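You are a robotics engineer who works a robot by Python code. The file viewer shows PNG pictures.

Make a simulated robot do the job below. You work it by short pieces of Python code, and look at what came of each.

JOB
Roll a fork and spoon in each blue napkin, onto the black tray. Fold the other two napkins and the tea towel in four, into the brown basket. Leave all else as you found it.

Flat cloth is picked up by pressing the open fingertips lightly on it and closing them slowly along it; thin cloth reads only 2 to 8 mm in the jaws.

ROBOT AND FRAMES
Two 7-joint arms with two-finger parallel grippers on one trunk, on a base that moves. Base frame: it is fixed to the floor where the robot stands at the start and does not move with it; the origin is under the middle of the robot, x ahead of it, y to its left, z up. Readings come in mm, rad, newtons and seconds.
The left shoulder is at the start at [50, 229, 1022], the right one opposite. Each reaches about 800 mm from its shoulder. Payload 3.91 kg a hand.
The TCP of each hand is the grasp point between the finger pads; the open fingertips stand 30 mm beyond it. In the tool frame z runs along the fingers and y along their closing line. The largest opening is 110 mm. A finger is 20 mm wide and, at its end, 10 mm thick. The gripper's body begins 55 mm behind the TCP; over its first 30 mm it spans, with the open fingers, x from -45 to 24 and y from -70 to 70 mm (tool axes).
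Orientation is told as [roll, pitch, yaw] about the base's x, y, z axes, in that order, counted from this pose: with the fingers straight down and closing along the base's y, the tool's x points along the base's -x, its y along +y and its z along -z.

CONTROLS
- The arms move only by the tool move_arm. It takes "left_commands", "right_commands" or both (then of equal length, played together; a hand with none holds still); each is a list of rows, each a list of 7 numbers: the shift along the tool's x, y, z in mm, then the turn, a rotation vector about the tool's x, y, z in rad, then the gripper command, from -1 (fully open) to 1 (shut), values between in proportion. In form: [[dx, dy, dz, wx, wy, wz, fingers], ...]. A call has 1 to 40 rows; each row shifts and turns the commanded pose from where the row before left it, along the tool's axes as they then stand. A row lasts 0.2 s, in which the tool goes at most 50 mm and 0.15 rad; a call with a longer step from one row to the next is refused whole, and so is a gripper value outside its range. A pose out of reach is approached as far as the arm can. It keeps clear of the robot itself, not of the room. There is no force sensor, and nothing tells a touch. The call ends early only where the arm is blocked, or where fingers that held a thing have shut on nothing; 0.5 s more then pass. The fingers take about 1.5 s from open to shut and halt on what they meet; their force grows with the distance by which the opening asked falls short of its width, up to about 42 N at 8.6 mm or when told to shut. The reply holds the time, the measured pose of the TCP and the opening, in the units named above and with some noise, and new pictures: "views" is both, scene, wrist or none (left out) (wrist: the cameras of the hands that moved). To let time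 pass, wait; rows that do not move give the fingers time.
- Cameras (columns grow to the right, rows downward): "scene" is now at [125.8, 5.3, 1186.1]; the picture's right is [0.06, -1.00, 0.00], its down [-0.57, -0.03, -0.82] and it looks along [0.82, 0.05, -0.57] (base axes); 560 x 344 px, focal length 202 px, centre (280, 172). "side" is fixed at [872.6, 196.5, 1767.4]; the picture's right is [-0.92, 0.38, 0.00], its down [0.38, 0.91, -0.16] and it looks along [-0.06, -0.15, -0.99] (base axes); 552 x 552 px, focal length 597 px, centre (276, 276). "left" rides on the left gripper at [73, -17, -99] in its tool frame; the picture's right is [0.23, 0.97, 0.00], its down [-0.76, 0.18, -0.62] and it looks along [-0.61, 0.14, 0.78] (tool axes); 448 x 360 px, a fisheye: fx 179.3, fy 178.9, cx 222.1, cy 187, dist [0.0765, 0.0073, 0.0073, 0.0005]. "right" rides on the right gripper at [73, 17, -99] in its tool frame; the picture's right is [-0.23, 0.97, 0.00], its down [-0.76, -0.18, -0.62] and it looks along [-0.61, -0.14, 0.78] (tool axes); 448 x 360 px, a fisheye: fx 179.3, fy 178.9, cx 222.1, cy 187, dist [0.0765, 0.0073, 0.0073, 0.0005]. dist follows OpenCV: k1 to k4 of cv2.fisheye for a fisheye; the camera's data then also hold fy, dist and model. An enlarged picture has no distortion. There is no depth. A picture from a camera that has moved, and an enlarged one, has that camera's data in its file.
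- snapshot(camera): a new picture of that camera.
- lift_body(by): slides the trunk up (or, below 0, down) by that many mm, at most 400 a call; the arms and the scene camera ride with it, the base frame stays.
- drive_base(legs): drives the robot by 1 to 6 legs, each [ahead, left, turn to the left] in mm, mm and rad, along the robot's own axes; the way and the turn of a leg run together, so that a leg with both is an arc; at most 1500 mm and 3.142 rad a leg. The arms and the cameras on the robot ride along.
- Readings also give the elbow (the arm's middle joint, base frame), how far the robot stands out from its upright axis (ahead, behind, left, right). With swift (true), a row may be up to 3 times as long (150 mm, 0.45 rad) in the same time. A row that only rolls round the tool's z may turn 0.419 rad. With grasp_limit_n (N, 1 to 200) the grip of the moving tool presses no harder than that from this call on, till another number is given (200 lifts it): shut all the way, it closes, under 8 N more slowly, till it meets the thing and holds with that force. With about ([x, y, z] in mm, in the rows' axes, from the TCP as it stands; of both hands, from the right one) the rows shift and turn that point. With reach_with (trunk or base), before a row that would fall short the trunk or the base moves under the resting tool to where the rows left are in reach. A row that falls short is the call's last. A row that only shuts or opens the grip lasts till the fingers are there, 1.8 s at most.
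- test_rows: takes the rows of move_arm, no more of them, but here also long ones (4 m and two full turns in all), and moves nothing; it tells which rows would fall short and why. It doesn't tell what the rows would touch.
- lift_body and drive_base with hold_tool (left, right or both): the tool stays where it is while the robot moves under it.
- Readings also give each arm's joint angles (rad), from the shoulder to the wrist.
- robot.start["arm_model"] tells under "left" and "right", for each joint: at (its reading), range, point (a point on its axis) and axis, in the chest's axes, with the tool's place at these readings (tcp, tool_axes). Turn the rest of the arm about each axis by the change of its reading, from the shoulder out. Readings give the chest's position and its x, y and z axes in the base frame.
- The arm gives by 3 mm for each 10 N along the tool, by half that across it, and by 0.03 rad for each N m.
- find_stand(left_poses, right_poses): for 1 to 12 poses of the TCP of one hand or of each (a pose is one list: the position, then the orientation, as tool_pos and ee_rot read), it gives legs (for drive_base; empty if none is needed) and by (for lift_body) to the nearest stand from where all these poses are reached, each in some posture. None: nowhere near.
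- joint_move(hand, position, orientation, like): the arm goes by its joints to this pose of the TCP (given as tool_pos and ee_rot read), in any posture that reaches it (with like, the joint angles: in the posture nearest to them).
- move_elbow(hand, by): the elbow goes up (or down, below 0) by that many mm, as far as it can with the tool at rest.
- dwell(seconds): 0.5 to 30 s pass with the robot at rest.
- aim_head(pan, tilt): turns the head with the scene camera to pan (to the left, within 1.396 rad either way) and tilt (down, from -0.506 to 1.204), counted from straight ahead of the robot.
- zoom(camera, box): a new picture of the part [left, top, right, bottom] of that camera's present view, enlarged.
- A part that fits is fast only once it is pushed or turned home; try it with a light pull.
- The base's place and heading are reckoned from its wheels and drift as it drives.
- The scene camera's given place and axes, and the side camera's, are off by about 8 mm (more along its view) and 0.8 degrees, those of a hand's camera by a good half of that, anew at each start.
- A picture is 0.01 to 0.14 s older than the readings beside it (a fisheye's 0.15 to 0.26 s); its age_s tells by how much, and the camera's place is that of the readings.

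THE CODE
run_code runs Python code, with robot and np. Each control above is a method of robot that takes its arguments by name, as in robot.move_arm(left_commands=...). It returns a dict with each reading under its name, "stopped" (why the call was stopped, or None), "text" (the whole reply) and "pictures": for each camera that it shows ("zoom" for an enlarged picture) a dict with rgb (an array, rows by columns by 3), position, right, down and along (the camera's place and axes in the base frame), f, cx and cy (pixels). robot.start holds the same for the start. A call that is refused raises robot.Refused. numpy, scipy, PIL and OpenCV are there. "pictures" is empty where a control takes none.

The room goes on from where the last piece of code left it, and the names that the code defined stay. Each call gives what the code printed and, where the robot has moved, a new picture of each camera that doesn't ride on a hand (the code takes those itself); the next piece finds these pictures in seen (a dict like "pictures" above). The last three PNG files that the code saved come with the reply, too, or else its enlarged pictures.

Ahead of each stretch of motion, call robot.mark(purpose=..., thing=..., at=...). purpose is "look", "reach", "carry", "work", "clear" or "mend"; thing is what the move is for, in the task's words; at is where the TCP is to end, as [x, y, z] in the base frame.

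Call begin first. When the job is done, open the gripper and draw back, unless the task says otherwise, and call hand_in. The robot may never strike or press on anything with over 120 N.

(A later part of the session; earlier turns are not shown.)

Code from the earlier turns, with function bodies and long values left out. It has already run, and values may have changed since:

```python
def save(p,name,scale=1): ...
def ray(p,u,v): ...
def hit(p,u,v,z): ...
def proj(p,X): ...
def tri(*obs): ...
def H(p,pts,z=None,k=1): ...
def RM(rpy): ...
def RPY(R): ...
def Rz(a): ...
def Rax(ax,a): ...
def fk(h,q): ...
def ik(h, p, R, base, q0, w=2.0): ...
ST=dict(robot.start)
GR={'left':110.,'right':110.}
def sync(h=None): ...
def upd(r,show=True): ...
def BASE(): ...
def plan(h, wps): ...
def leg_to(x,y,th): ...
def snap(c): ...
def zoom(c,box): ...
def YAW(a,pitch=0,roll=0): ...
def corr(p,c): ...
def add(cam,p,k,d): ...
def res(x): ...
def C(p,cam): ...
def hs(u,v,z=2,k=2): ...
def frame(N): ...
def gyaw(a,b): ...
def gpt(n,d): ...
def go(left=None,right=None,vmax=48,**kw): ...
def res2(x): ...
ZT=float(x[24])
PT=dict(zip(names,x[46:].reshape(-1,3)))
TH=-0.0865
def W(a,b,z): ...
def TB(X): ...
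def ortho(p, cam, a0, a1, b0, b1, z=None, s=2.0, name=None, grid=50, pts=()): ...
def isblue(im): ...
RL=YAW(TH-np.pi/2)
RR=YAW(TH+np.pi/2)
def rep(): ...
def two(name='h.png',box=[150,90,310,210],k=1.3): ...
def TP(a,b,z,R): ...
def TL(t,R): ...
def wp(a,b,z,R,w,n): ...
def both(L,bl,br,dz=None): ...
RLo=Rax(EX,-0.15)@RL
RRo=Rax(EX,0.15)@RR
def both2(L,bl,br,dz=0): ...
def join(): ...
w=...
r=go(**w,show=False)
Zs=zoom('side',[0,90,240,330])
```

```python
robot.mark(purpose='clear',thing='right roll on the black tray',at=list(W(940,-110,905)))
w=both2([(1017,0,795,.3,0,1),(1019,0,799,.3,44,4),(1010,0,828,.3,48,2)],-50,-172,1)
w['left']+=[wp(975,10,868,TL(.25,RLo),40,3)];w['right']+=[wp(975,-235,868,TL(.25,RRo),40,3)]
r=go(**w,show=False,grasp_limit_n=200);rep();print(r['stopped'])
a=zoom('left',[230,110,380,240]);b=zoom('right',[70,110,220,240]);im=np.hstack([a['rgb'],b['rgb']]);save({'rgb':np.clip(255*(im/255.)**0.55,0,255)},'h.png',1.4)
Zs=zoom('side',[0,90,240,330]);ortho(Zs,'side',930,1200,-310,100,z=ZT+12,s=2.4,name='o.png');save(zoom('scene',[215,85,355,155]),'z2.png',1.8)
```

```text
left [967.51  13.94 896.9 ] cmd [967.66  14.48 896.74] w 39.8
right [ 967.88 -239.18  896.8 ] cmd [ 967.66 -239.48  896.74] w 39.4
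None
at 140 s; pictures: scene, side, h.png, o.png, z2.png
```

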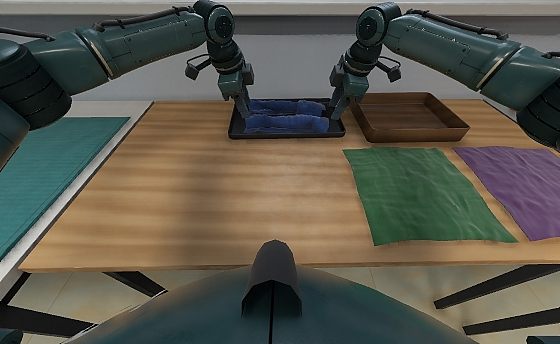

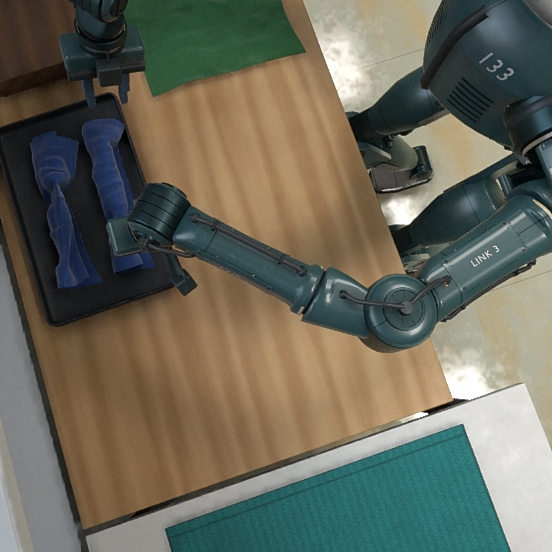

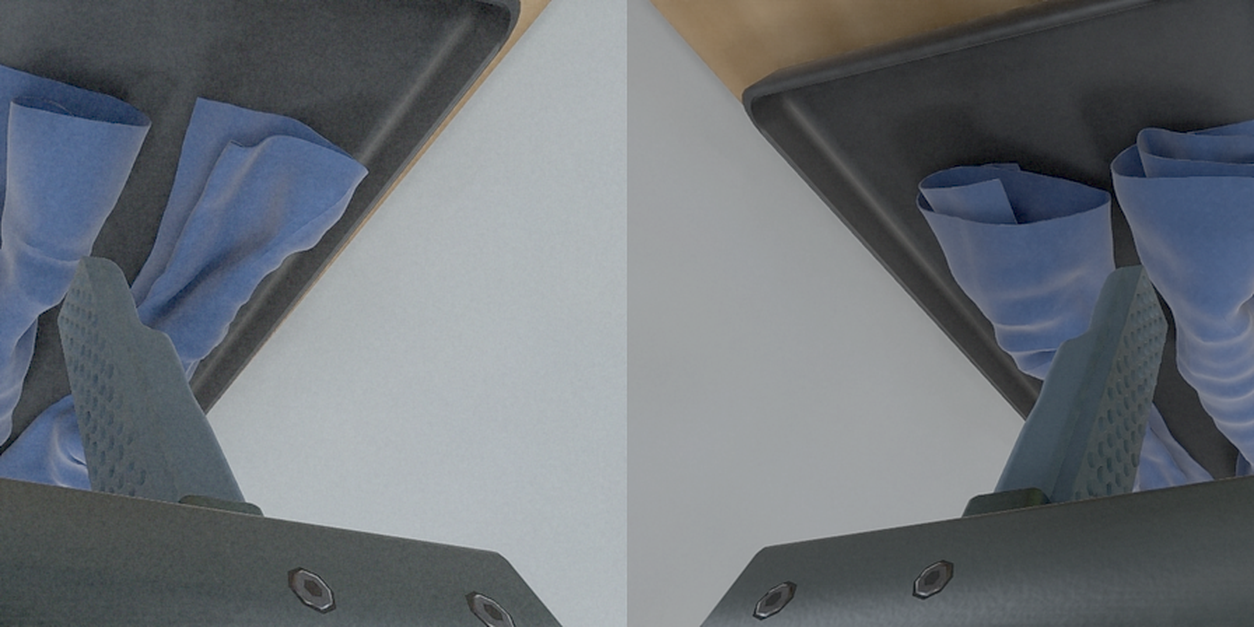

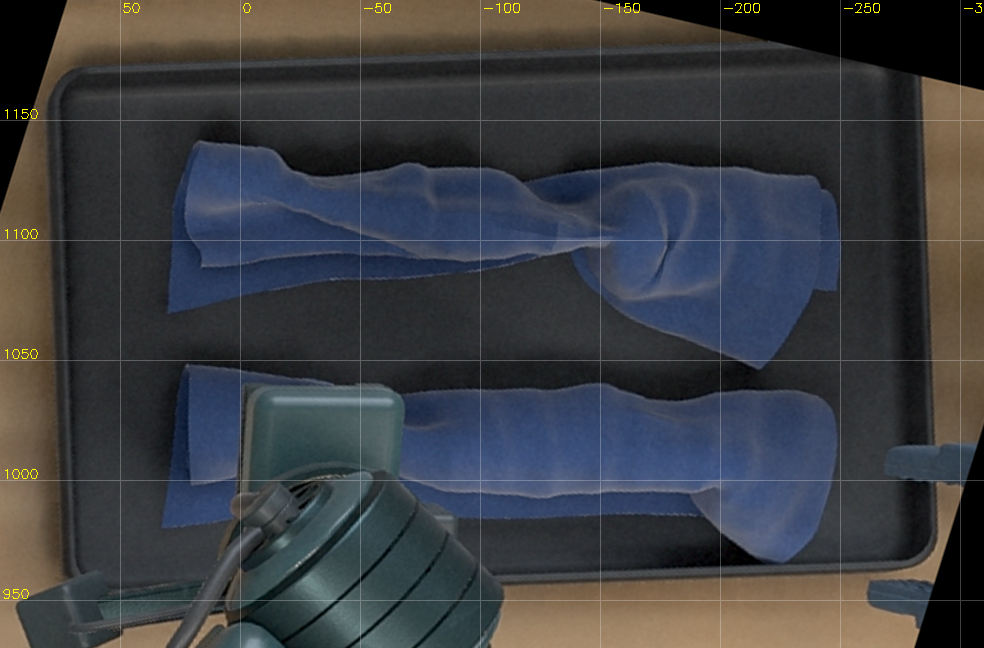

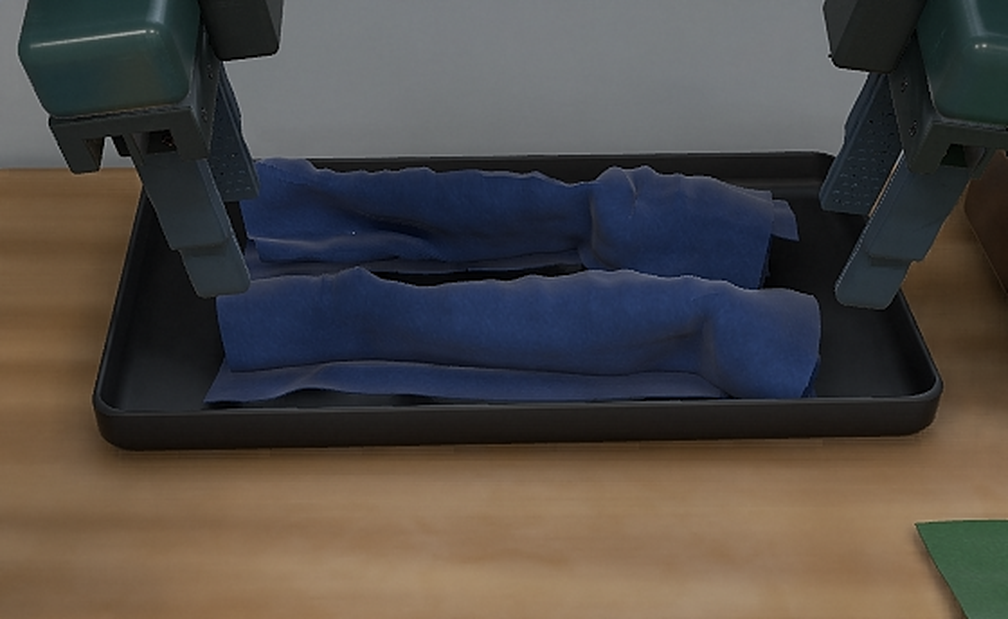

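```python
w=dict(left=[wp(800,20,880,RL,27,5)],right=[wp(800,-180,880,RR,27,5)])
robot.mark(purpose='reach',thing='green napkin',at=list(W(690,-407,880)))
r=go(**w,show=False)
t=W(368,-407,0);r=robot.drive_base(legs=[leg_to(t[0],t[1],TH)]);upd(r,False);sync();rep();print(BASE())
Z8=zoom('scene',[150,70,560,290]);save(Z8,'z2.png',2.5);SC8=snap('scene')
ortho(Z8,'scene',480,1220,-1000,-200,s=1.4,name='o.png',pts=[TB(PT[n])[:2] for n in('G_fl','G_nl')]);
```

```text
left [ 823.37 -307.82  910.3 ] cmd [ 823.37 -307.82  910.3 ] w 26.9
right [ 822.12 -508.68  909.8 ] cmd [ 822.12 -508.68  909.8 ] w 26.9
(331.8, -431.6, -0.087, 1026.4)
at 145 s; pictures: scene, side, z2.png, o.png
```

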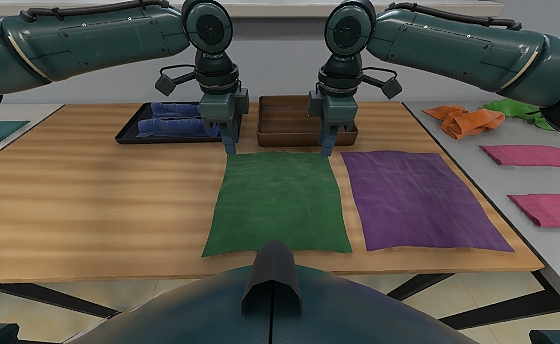

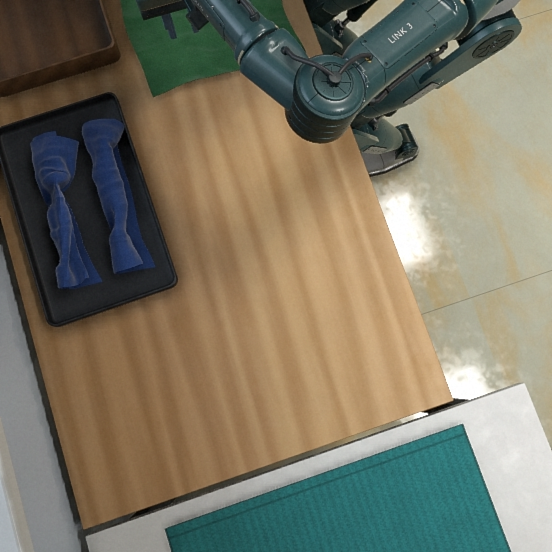

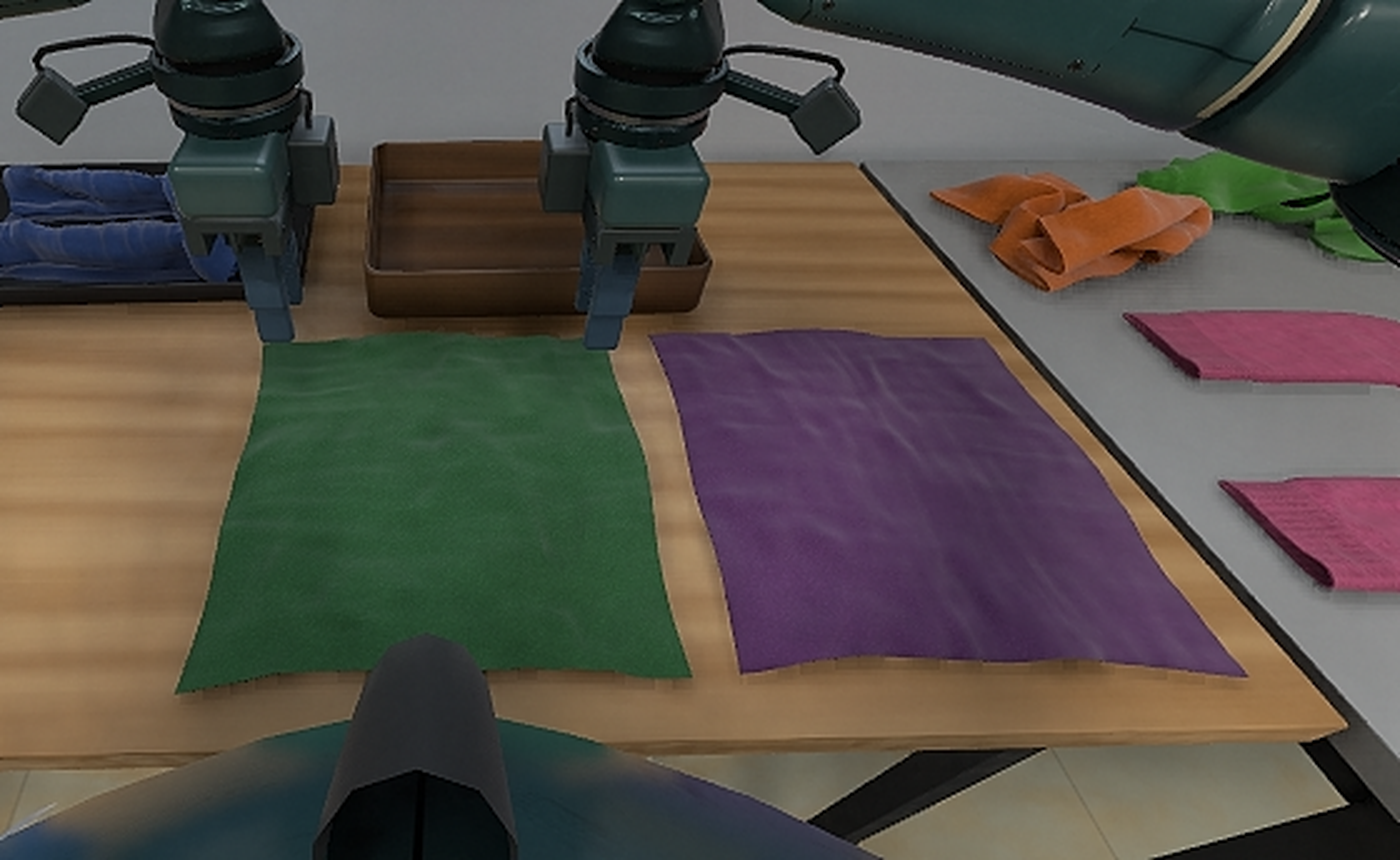

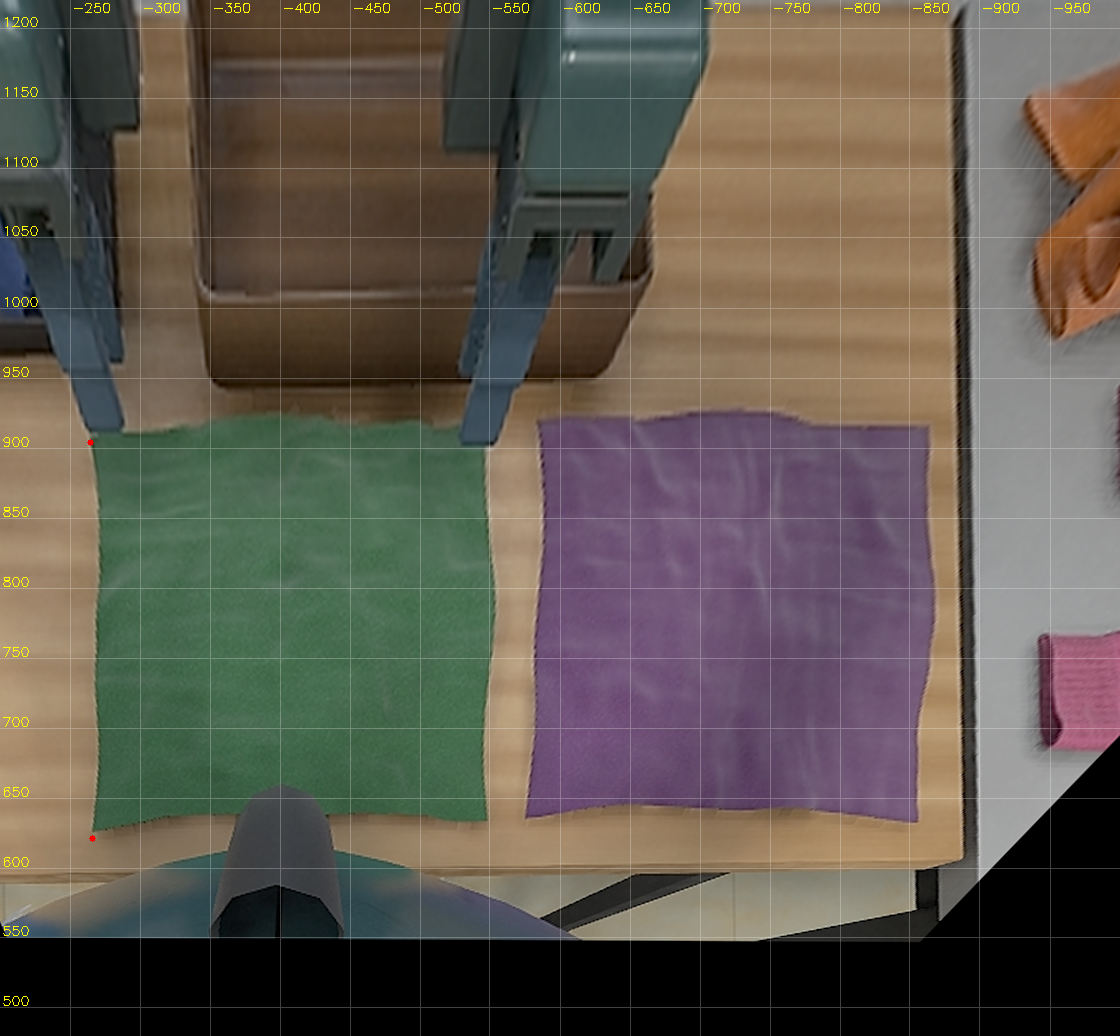

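```python
r=go(left=[wp(656,-314,826,RL,27,6)],right=[wp(657,-498,826,RR,27,6)],show=False);rep()
a,b=two(box=[90,40,400,260]);G8=(a,b)
def isgreen(im): im=im.astype(int);return (im[...,1]>im[...,0]+12)&(im[...,1]>im[...,2]+8)
ia=ortho(a,'left',600,940,-400,-240,s=2.8,name='o1.png',grid=25);ib=ortho(b,'right',600,940,-570,-410,s=2.8,name='o2.png',grid=25);join()
for im,b1,bs in((ia,-240,(-275,-295,-305,-314)),(ib,-410,(-538,-520,-508,-498))):
    m=isgreen(im)
    for bb in bs: i=np.where(m[:,int((b1-bb)*2.8)])[0];print(bb,940-(i.max()+1)/2.8,940-i.min()/2.8)
```

```text
left [ 655.64 -313.53  856.3 ] cmd [ 656. -314.  856.] w 26.9
right [ 656.92 -497.31  856.1 ] cmd [ 657. -498.  856.] w 26.9
-275 626.0714285714286 909.2857142857143
-295 629.6428571428571 910.7142857142857
-305 631.7857142857142 910.7142857142857
-314 633.5714285714286 911.4285714285714
-538 634.6428571428571 837.8571428571429
-520 636.0714285714286 856.7857142857142
-508 637.5 869.6428571428571
-498 638.9285714285713 880.3571428571429
at 147 s; pictures: scene, side, h.png, o.png
```

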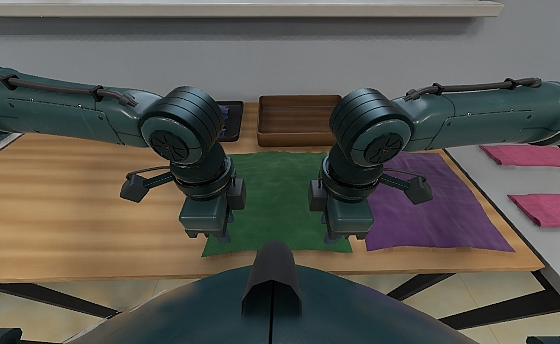

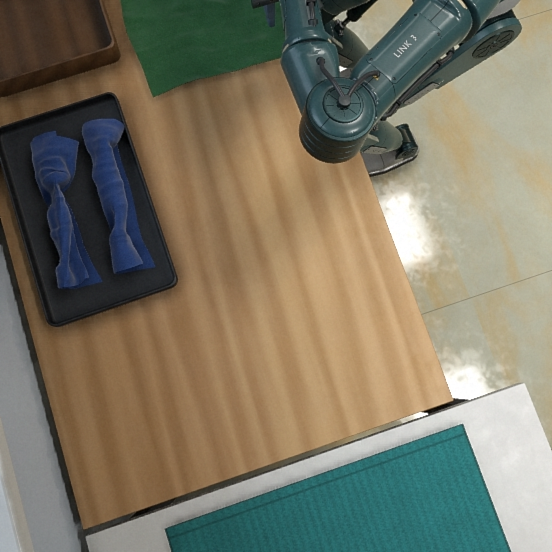

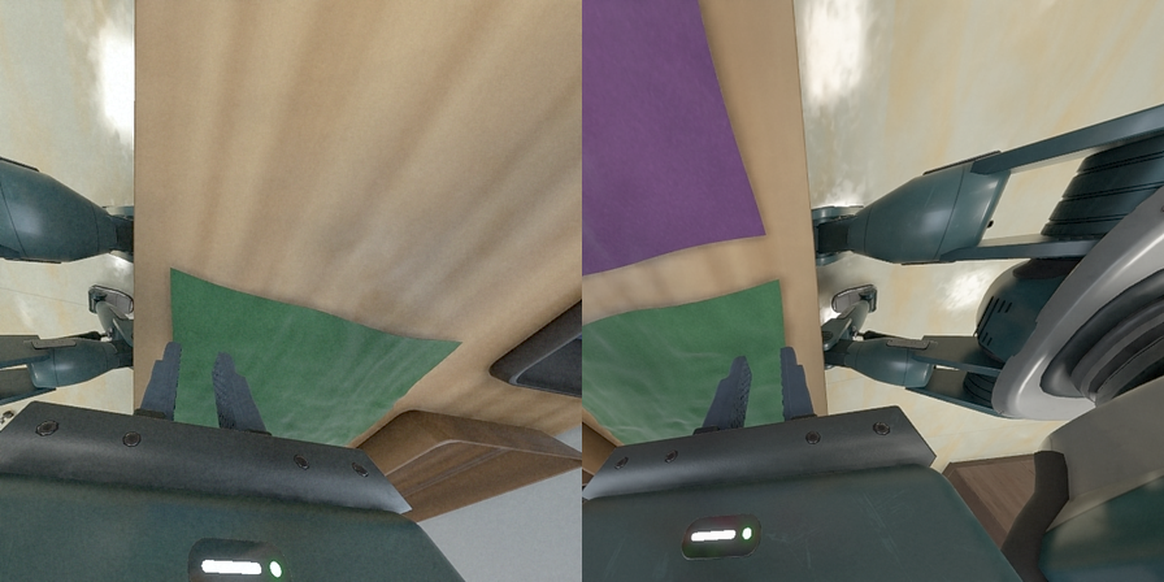

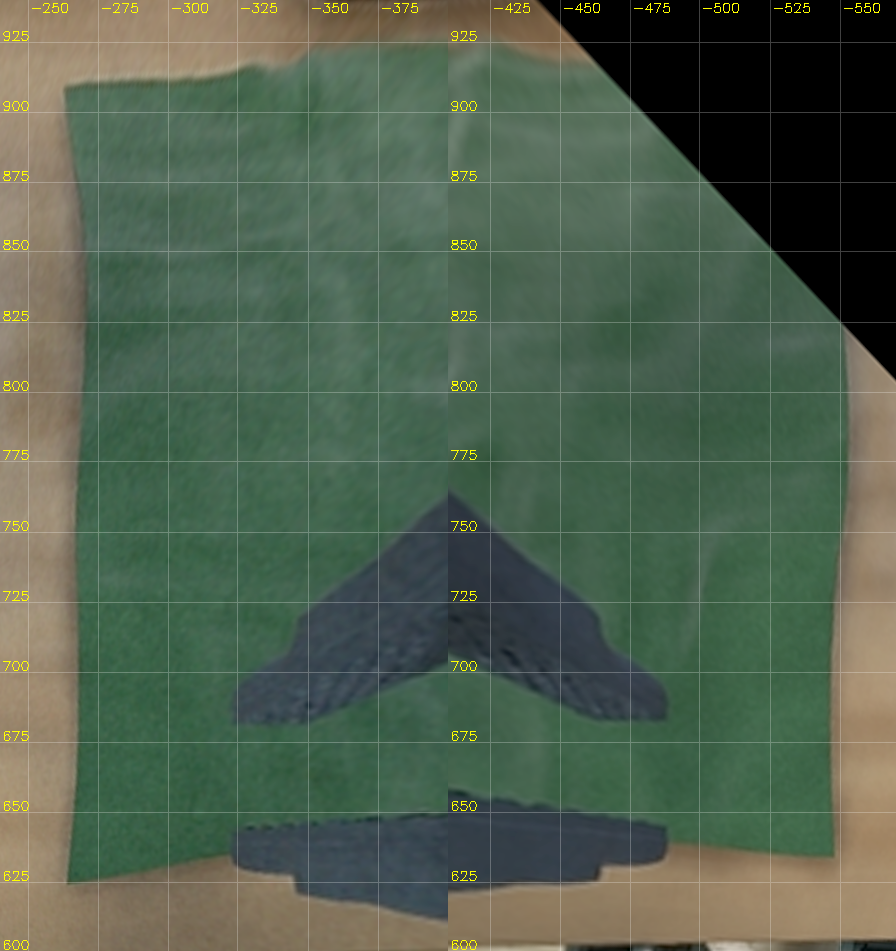

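```python
r=go(left=[(W(653.5,-313,818),None,27,2),(W(653.5,-313,810.5),None,27,3)],right=[(W(659,-498,819),None,27,2),(W(659,-498,811),None,27,3)],show=False);rep()
robot.mark(purpose='work',thing='fold green napkin in half',at=list(W(898,-406,826)))
r=go(left=[(W(663.5,-313,810.3),None,0,6),(None,None,0,1)],right=[(W(669,-498,810.8),None,0,6),(None,None,0,1)],show=False);rep()
two('h0.png')
def fold(L,bl,br,da=0):
    return dict(left=[wp(a,bl,z,TL(t,RL),w,n) for (a,z,t,w,n) in L],right=[wp(a+da,br,z,TL(t,RR),w,n) for (a,z,t,w,n) in L])
if min(ST['left_grip_width'],ST['right_grip_width'])>1.0:
    r=go(**fold([(668,804,0,0,2),(702,848,-.08,0,3),(770,866,-.2,0,3),(840,840,-.35,0,3),(885,798,-.42,0,4)],-313,-498,5),show=False);rep()
    a,b=two(box=[130,70,330,230]);Z9=zoom('scene',[195,125,375,245]);save(Z9,'z2.png',1.8)
```

```text
left [ 653.29 -313.13  812.2 ] cmd [ 653.5 -313.   810.5] w 26.9
right [ 658.48 -497.97  811.9 ] cmd [ 659. -498.  811.] w 26.9
left [ 662.36 -313.45  812.4 ] cmd [ 663.5 -313.   810.3] w 0.0
right [ 668.87 -497.37  811.9 ] cmd [ 669.  -498.   810.8] w 0.0
at 151 s; pictures: scene, side, h0.png
```

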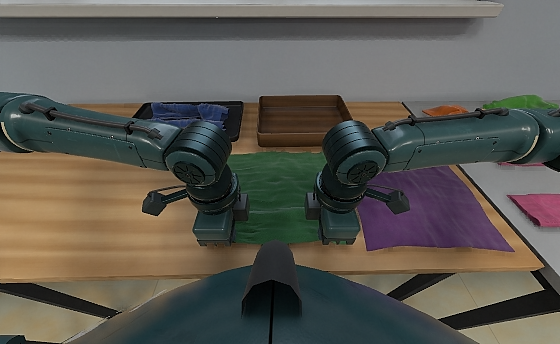

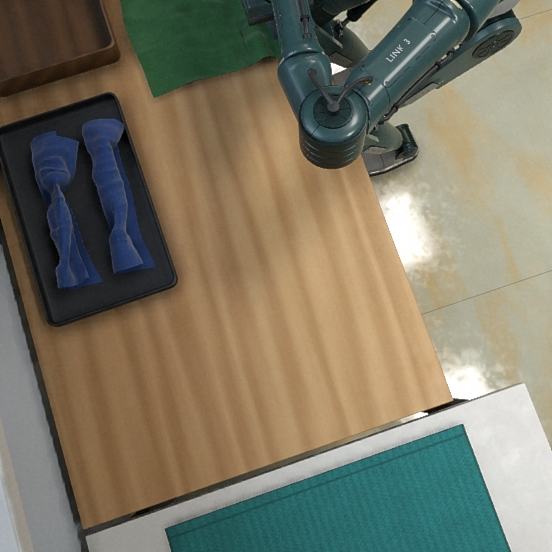

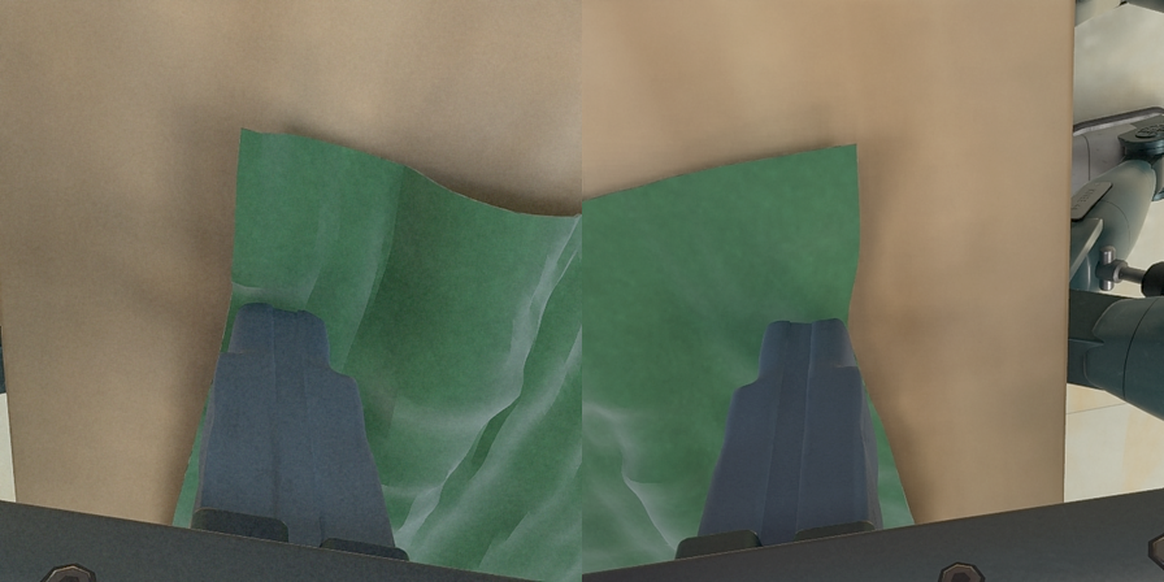

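```python
robot.mark(purpose='mend',thing='green napkin: pinch the near edge anew',at=list(W(660,-406,810)))
r=go(left=[(W(659,-313,810.5),None,40,5)],right=[(W(664.5,-498,810.8),None,40,5)],show=False);rep()
print(ST['left_ee_rot'],ST['right_ee_rot'])
a,b=two(box=[130,70,330,230]);Z9=zoom('scene',[195,125,375,265]);save(Z9,'z2.png',1.8)
```

```text
left [ 659.65 -313.48  812.2 ] cmd [ 659.  -313.   810.5] w 39.4
right [ 665.05 -497.3   811.9 ] cmd [ 664.5 -498.   810.8] w 40.1
[0.005, -0.004, -1.658] [0.0, 0.0, 1.487]
at 158 s; pictures: scene, side, h.png, z2.png
```

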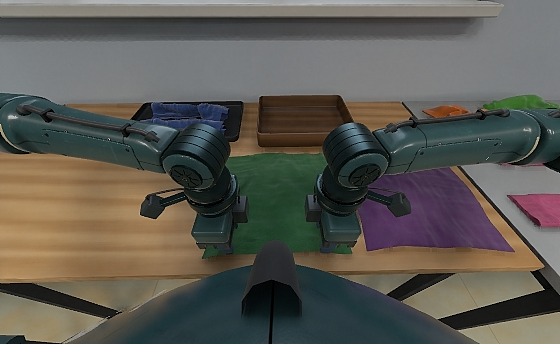

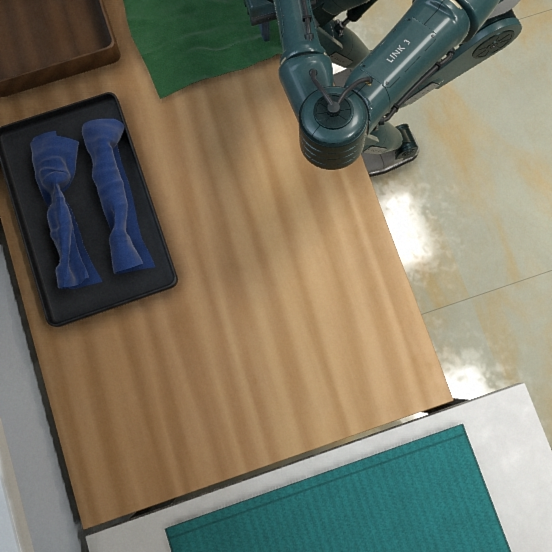

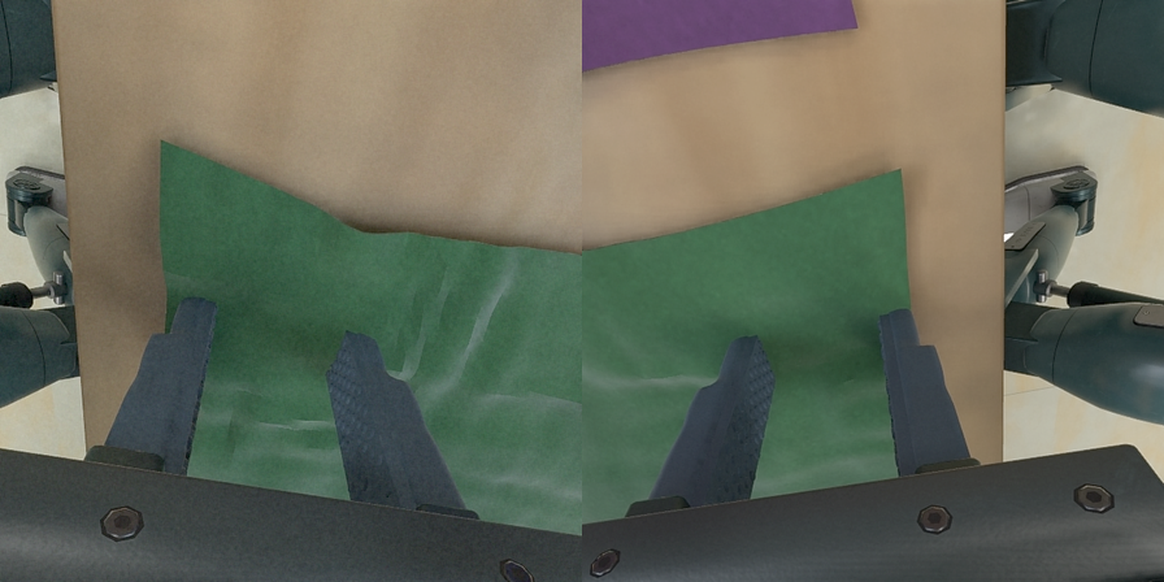

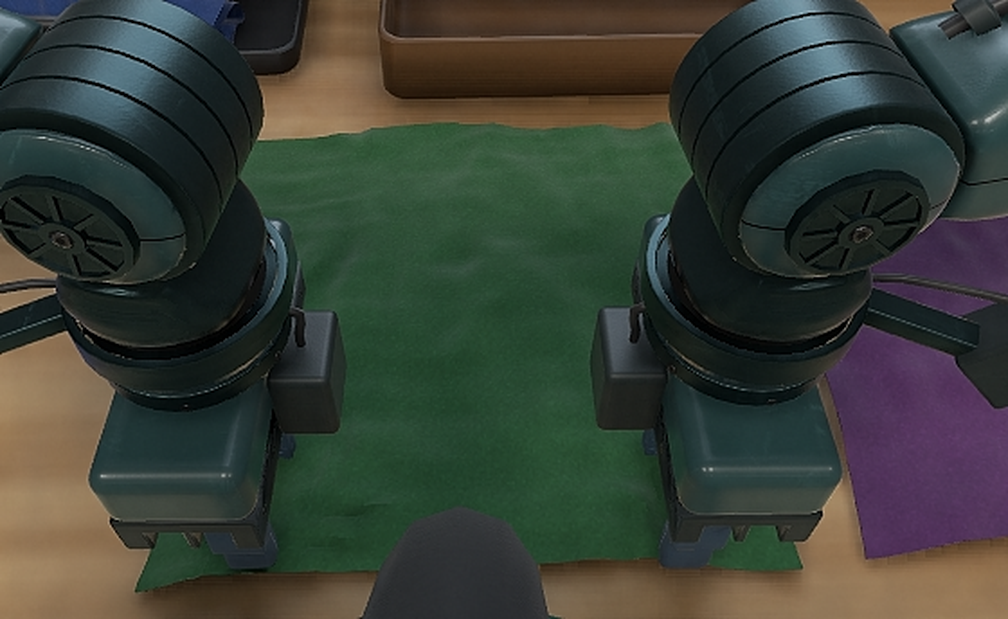

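```python
RLp=TL(-.012,RL);RRp=TL(-.012,RR)
r=go(left=[(W(659,-313,809),RLp,40,1),(W(663,-313,809),None,20,6)],right=[(W(664.5,-498,808.8),RRp,40,1),(W(668,-498,808.8),None,20,6)],show=False);rep()
print(ST['left_ee_rot'],ST['right_ee_rot'])
a,b=two(box=[130,70,330,230])
```

```text
left [ 662.07 -313.58  812.1 ] cmd [ 663. -313.  809.] w 20.1
right [ 668.18 -497.53  811.8 ] cmd [ 668.  -498.   808.8] w 19.4
[-0.007, 0.002, -1.658] [0.01, 0.0, 1.485]
at 165 s; pictures: scene, side, h.png
```

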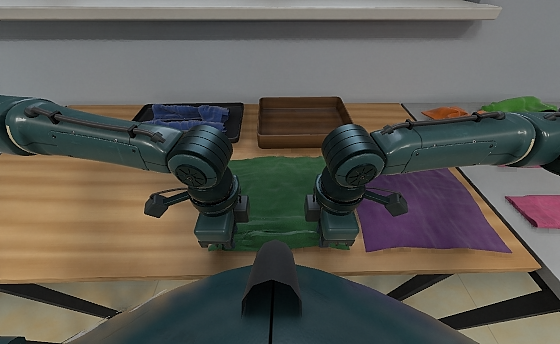

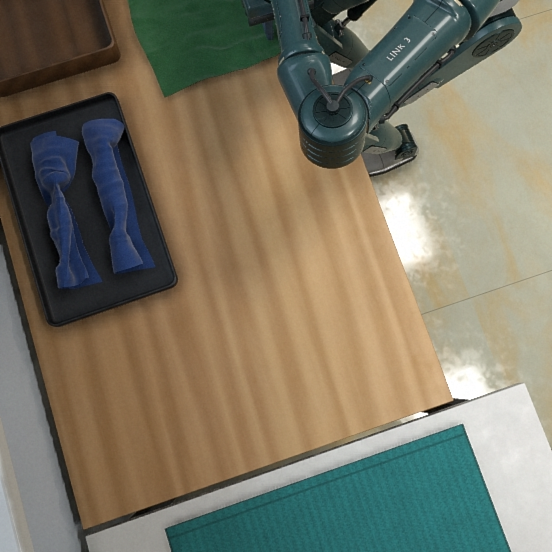

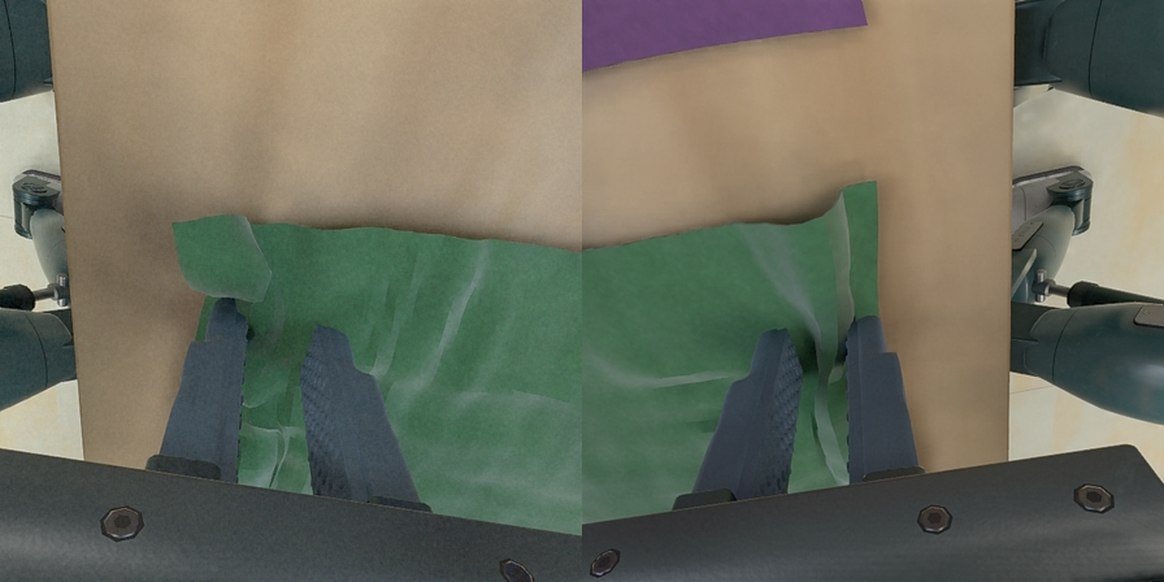

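```python
r=go(left=[(W(668,-313,809),None,0,5),(None,None,0,1)],right=[(W(673,-498,809),None,0,5),(None,None,0,1)],show=False);rep()
a,b=two(box=[150,90,310,210]);Z9=zoom('scene',[195,125,375,265]);ortho(Z9,'scene',600,960,-580,-230,s=2.4,name='o.png');
```

```text
left [ 667.65 -313.19  812.2 ] cmd [ 668. -313.  809.] w 1.7
right [ 672.41 -497.67  811.6 ] cmd [ 673. -498.  809.] w 1.7
at 167 s; pictures: scene, side, h.png, o.png
```

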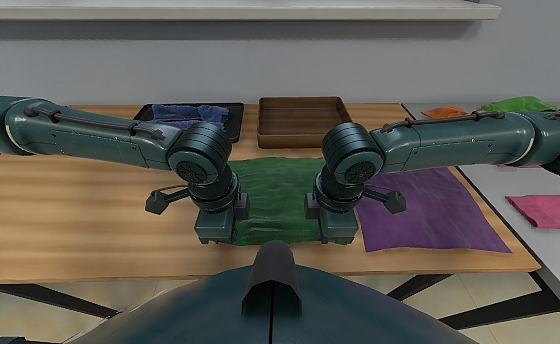

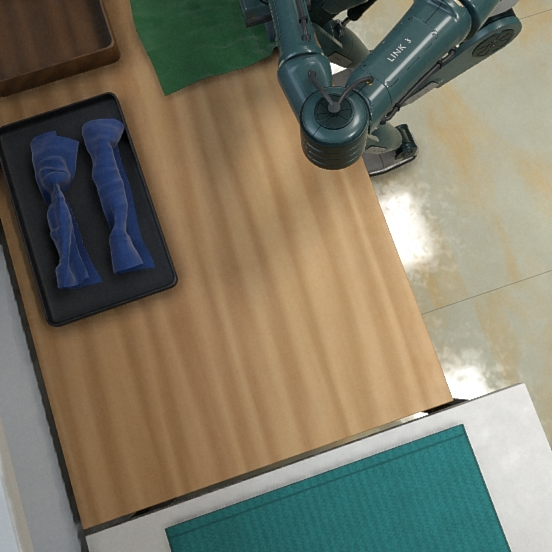

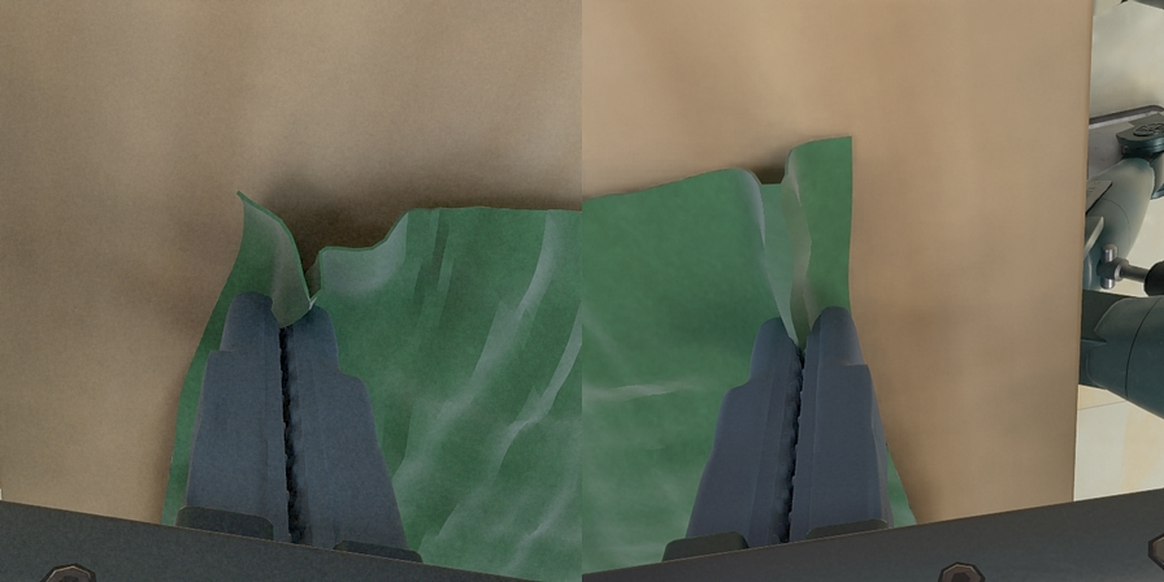

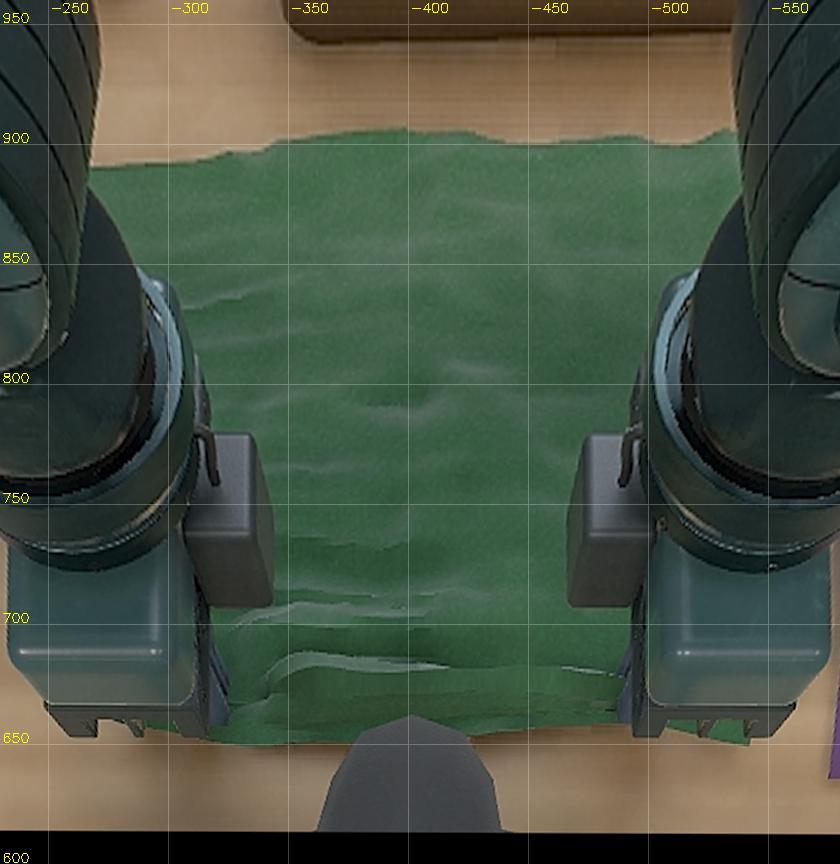

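```python
robot.mark(purpose='work',thing='fold green napkin in half',at=list(W(866,-406,826)))
r=go(**fold([(671,803,0,0,2),(700,840,-.1,0,3),(758,856,-.25,0,3),(815,834,-.42,0,3),(852,797,-.5,0,4)],-314,-497,6),show=False);rep()
a,b=two(box=[130,70,330,230]);Z9=zoom('scene',[195,125,375,245]);save(Z9,'z2.png',1.8)
ia=ortho(a,'left',740,940,-380,-240,z=ZT+3,s=3.2,name='o1.png',grid=25);ib=ortho(b,'right',740,940,-570,-430,z=ZT+3,s=3.2,name='o2.png',grid=25);join()
```

```text
left [ 865.76 -313.98  823.2 ] cmd [ 866.38 -314.    823.33] w 1.7
right [ 871.48 -496.77  823.3 ] cmd [ 872.38 -497.    823.33] w 1.7
at 171 s; pictures: scene, side, h.png, z2.png, o.png
```

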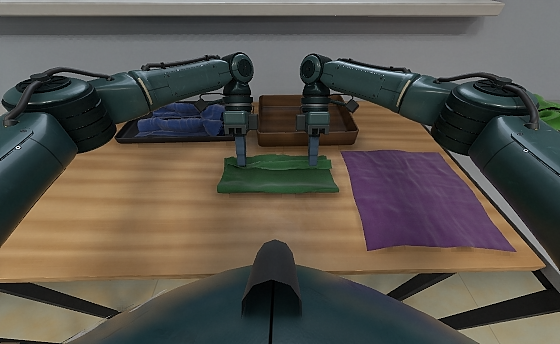

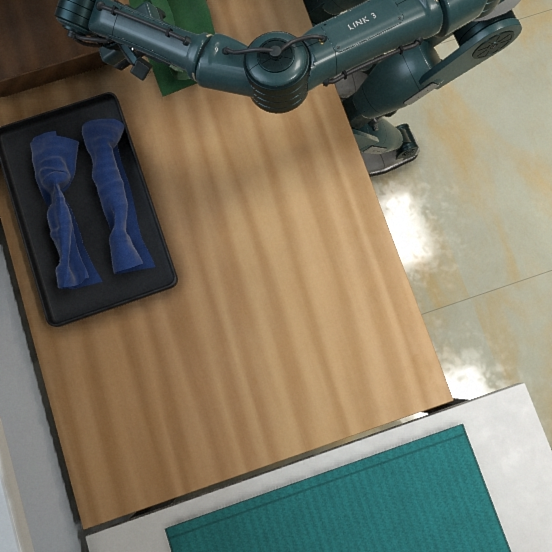

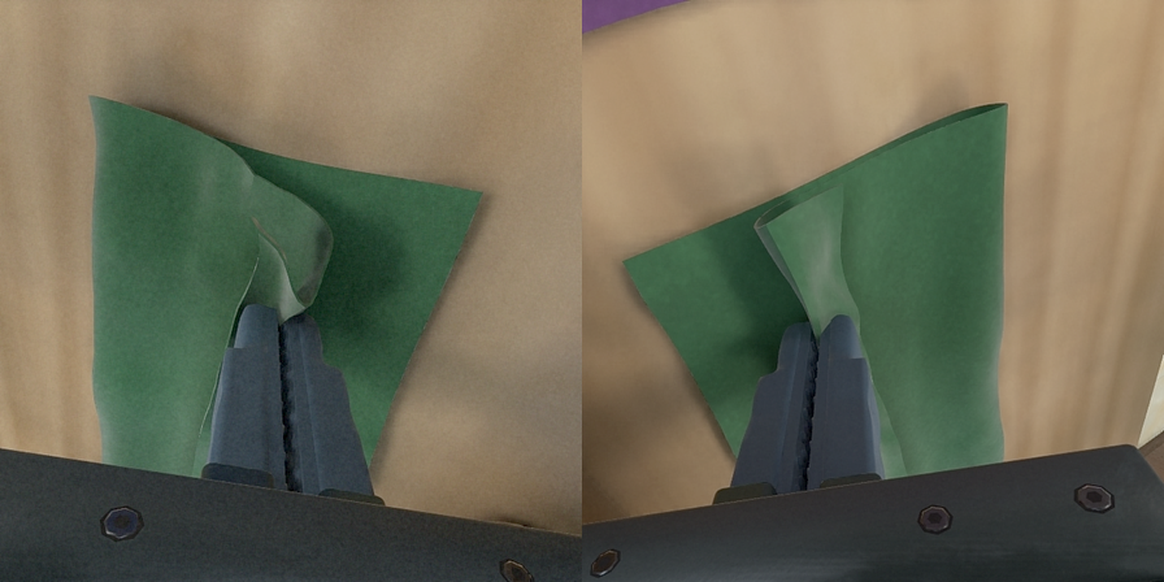

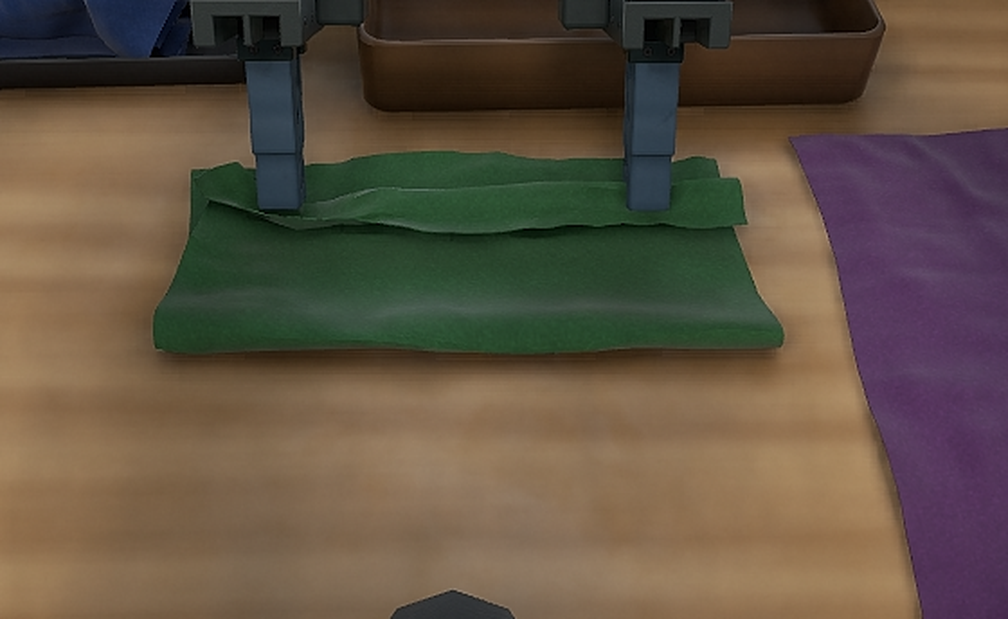

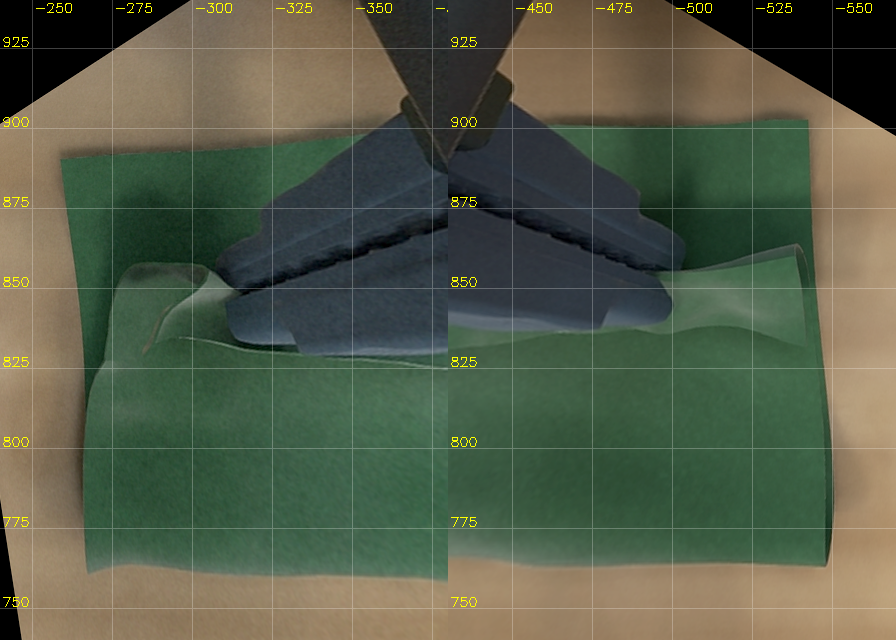

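```python
RF=YAW(TH)
robot.mark(purpose='reach',thing='middle of the half-folded green napkin',at=list(W(830,-403,880)))
w=fold([(848,801,-.47,20,2),(866,812,-.45,26,2),(878,835,-.3,28,2)],-314,-497,6)
w['left']+=[wp(790,-150,870,RL,40,10)];w['right']+=[wp(832,-404,850,RF,56,10)]
r=go(**w,show=False);rep()
Z9=zoom('scene',[195,125,375,245]);save(Z9,'z2.png',1.8);b=zoom('right',[90,40,360,230]);save(b,'h.png',2)
ortho(Z9,'scene',720,960,-580,-230,s=2.4,name='o.png');
```

```text
left [ 789.61 -149.94  900.  ] cmd [ 790. -150.  900.] w 41.1
right [ 831.17 -403.5   879.4 ] cmd [ 832. -404.  880.] w 56.1
at 175 s; pictures: scene, side, z2.png, h.png, o.png
```

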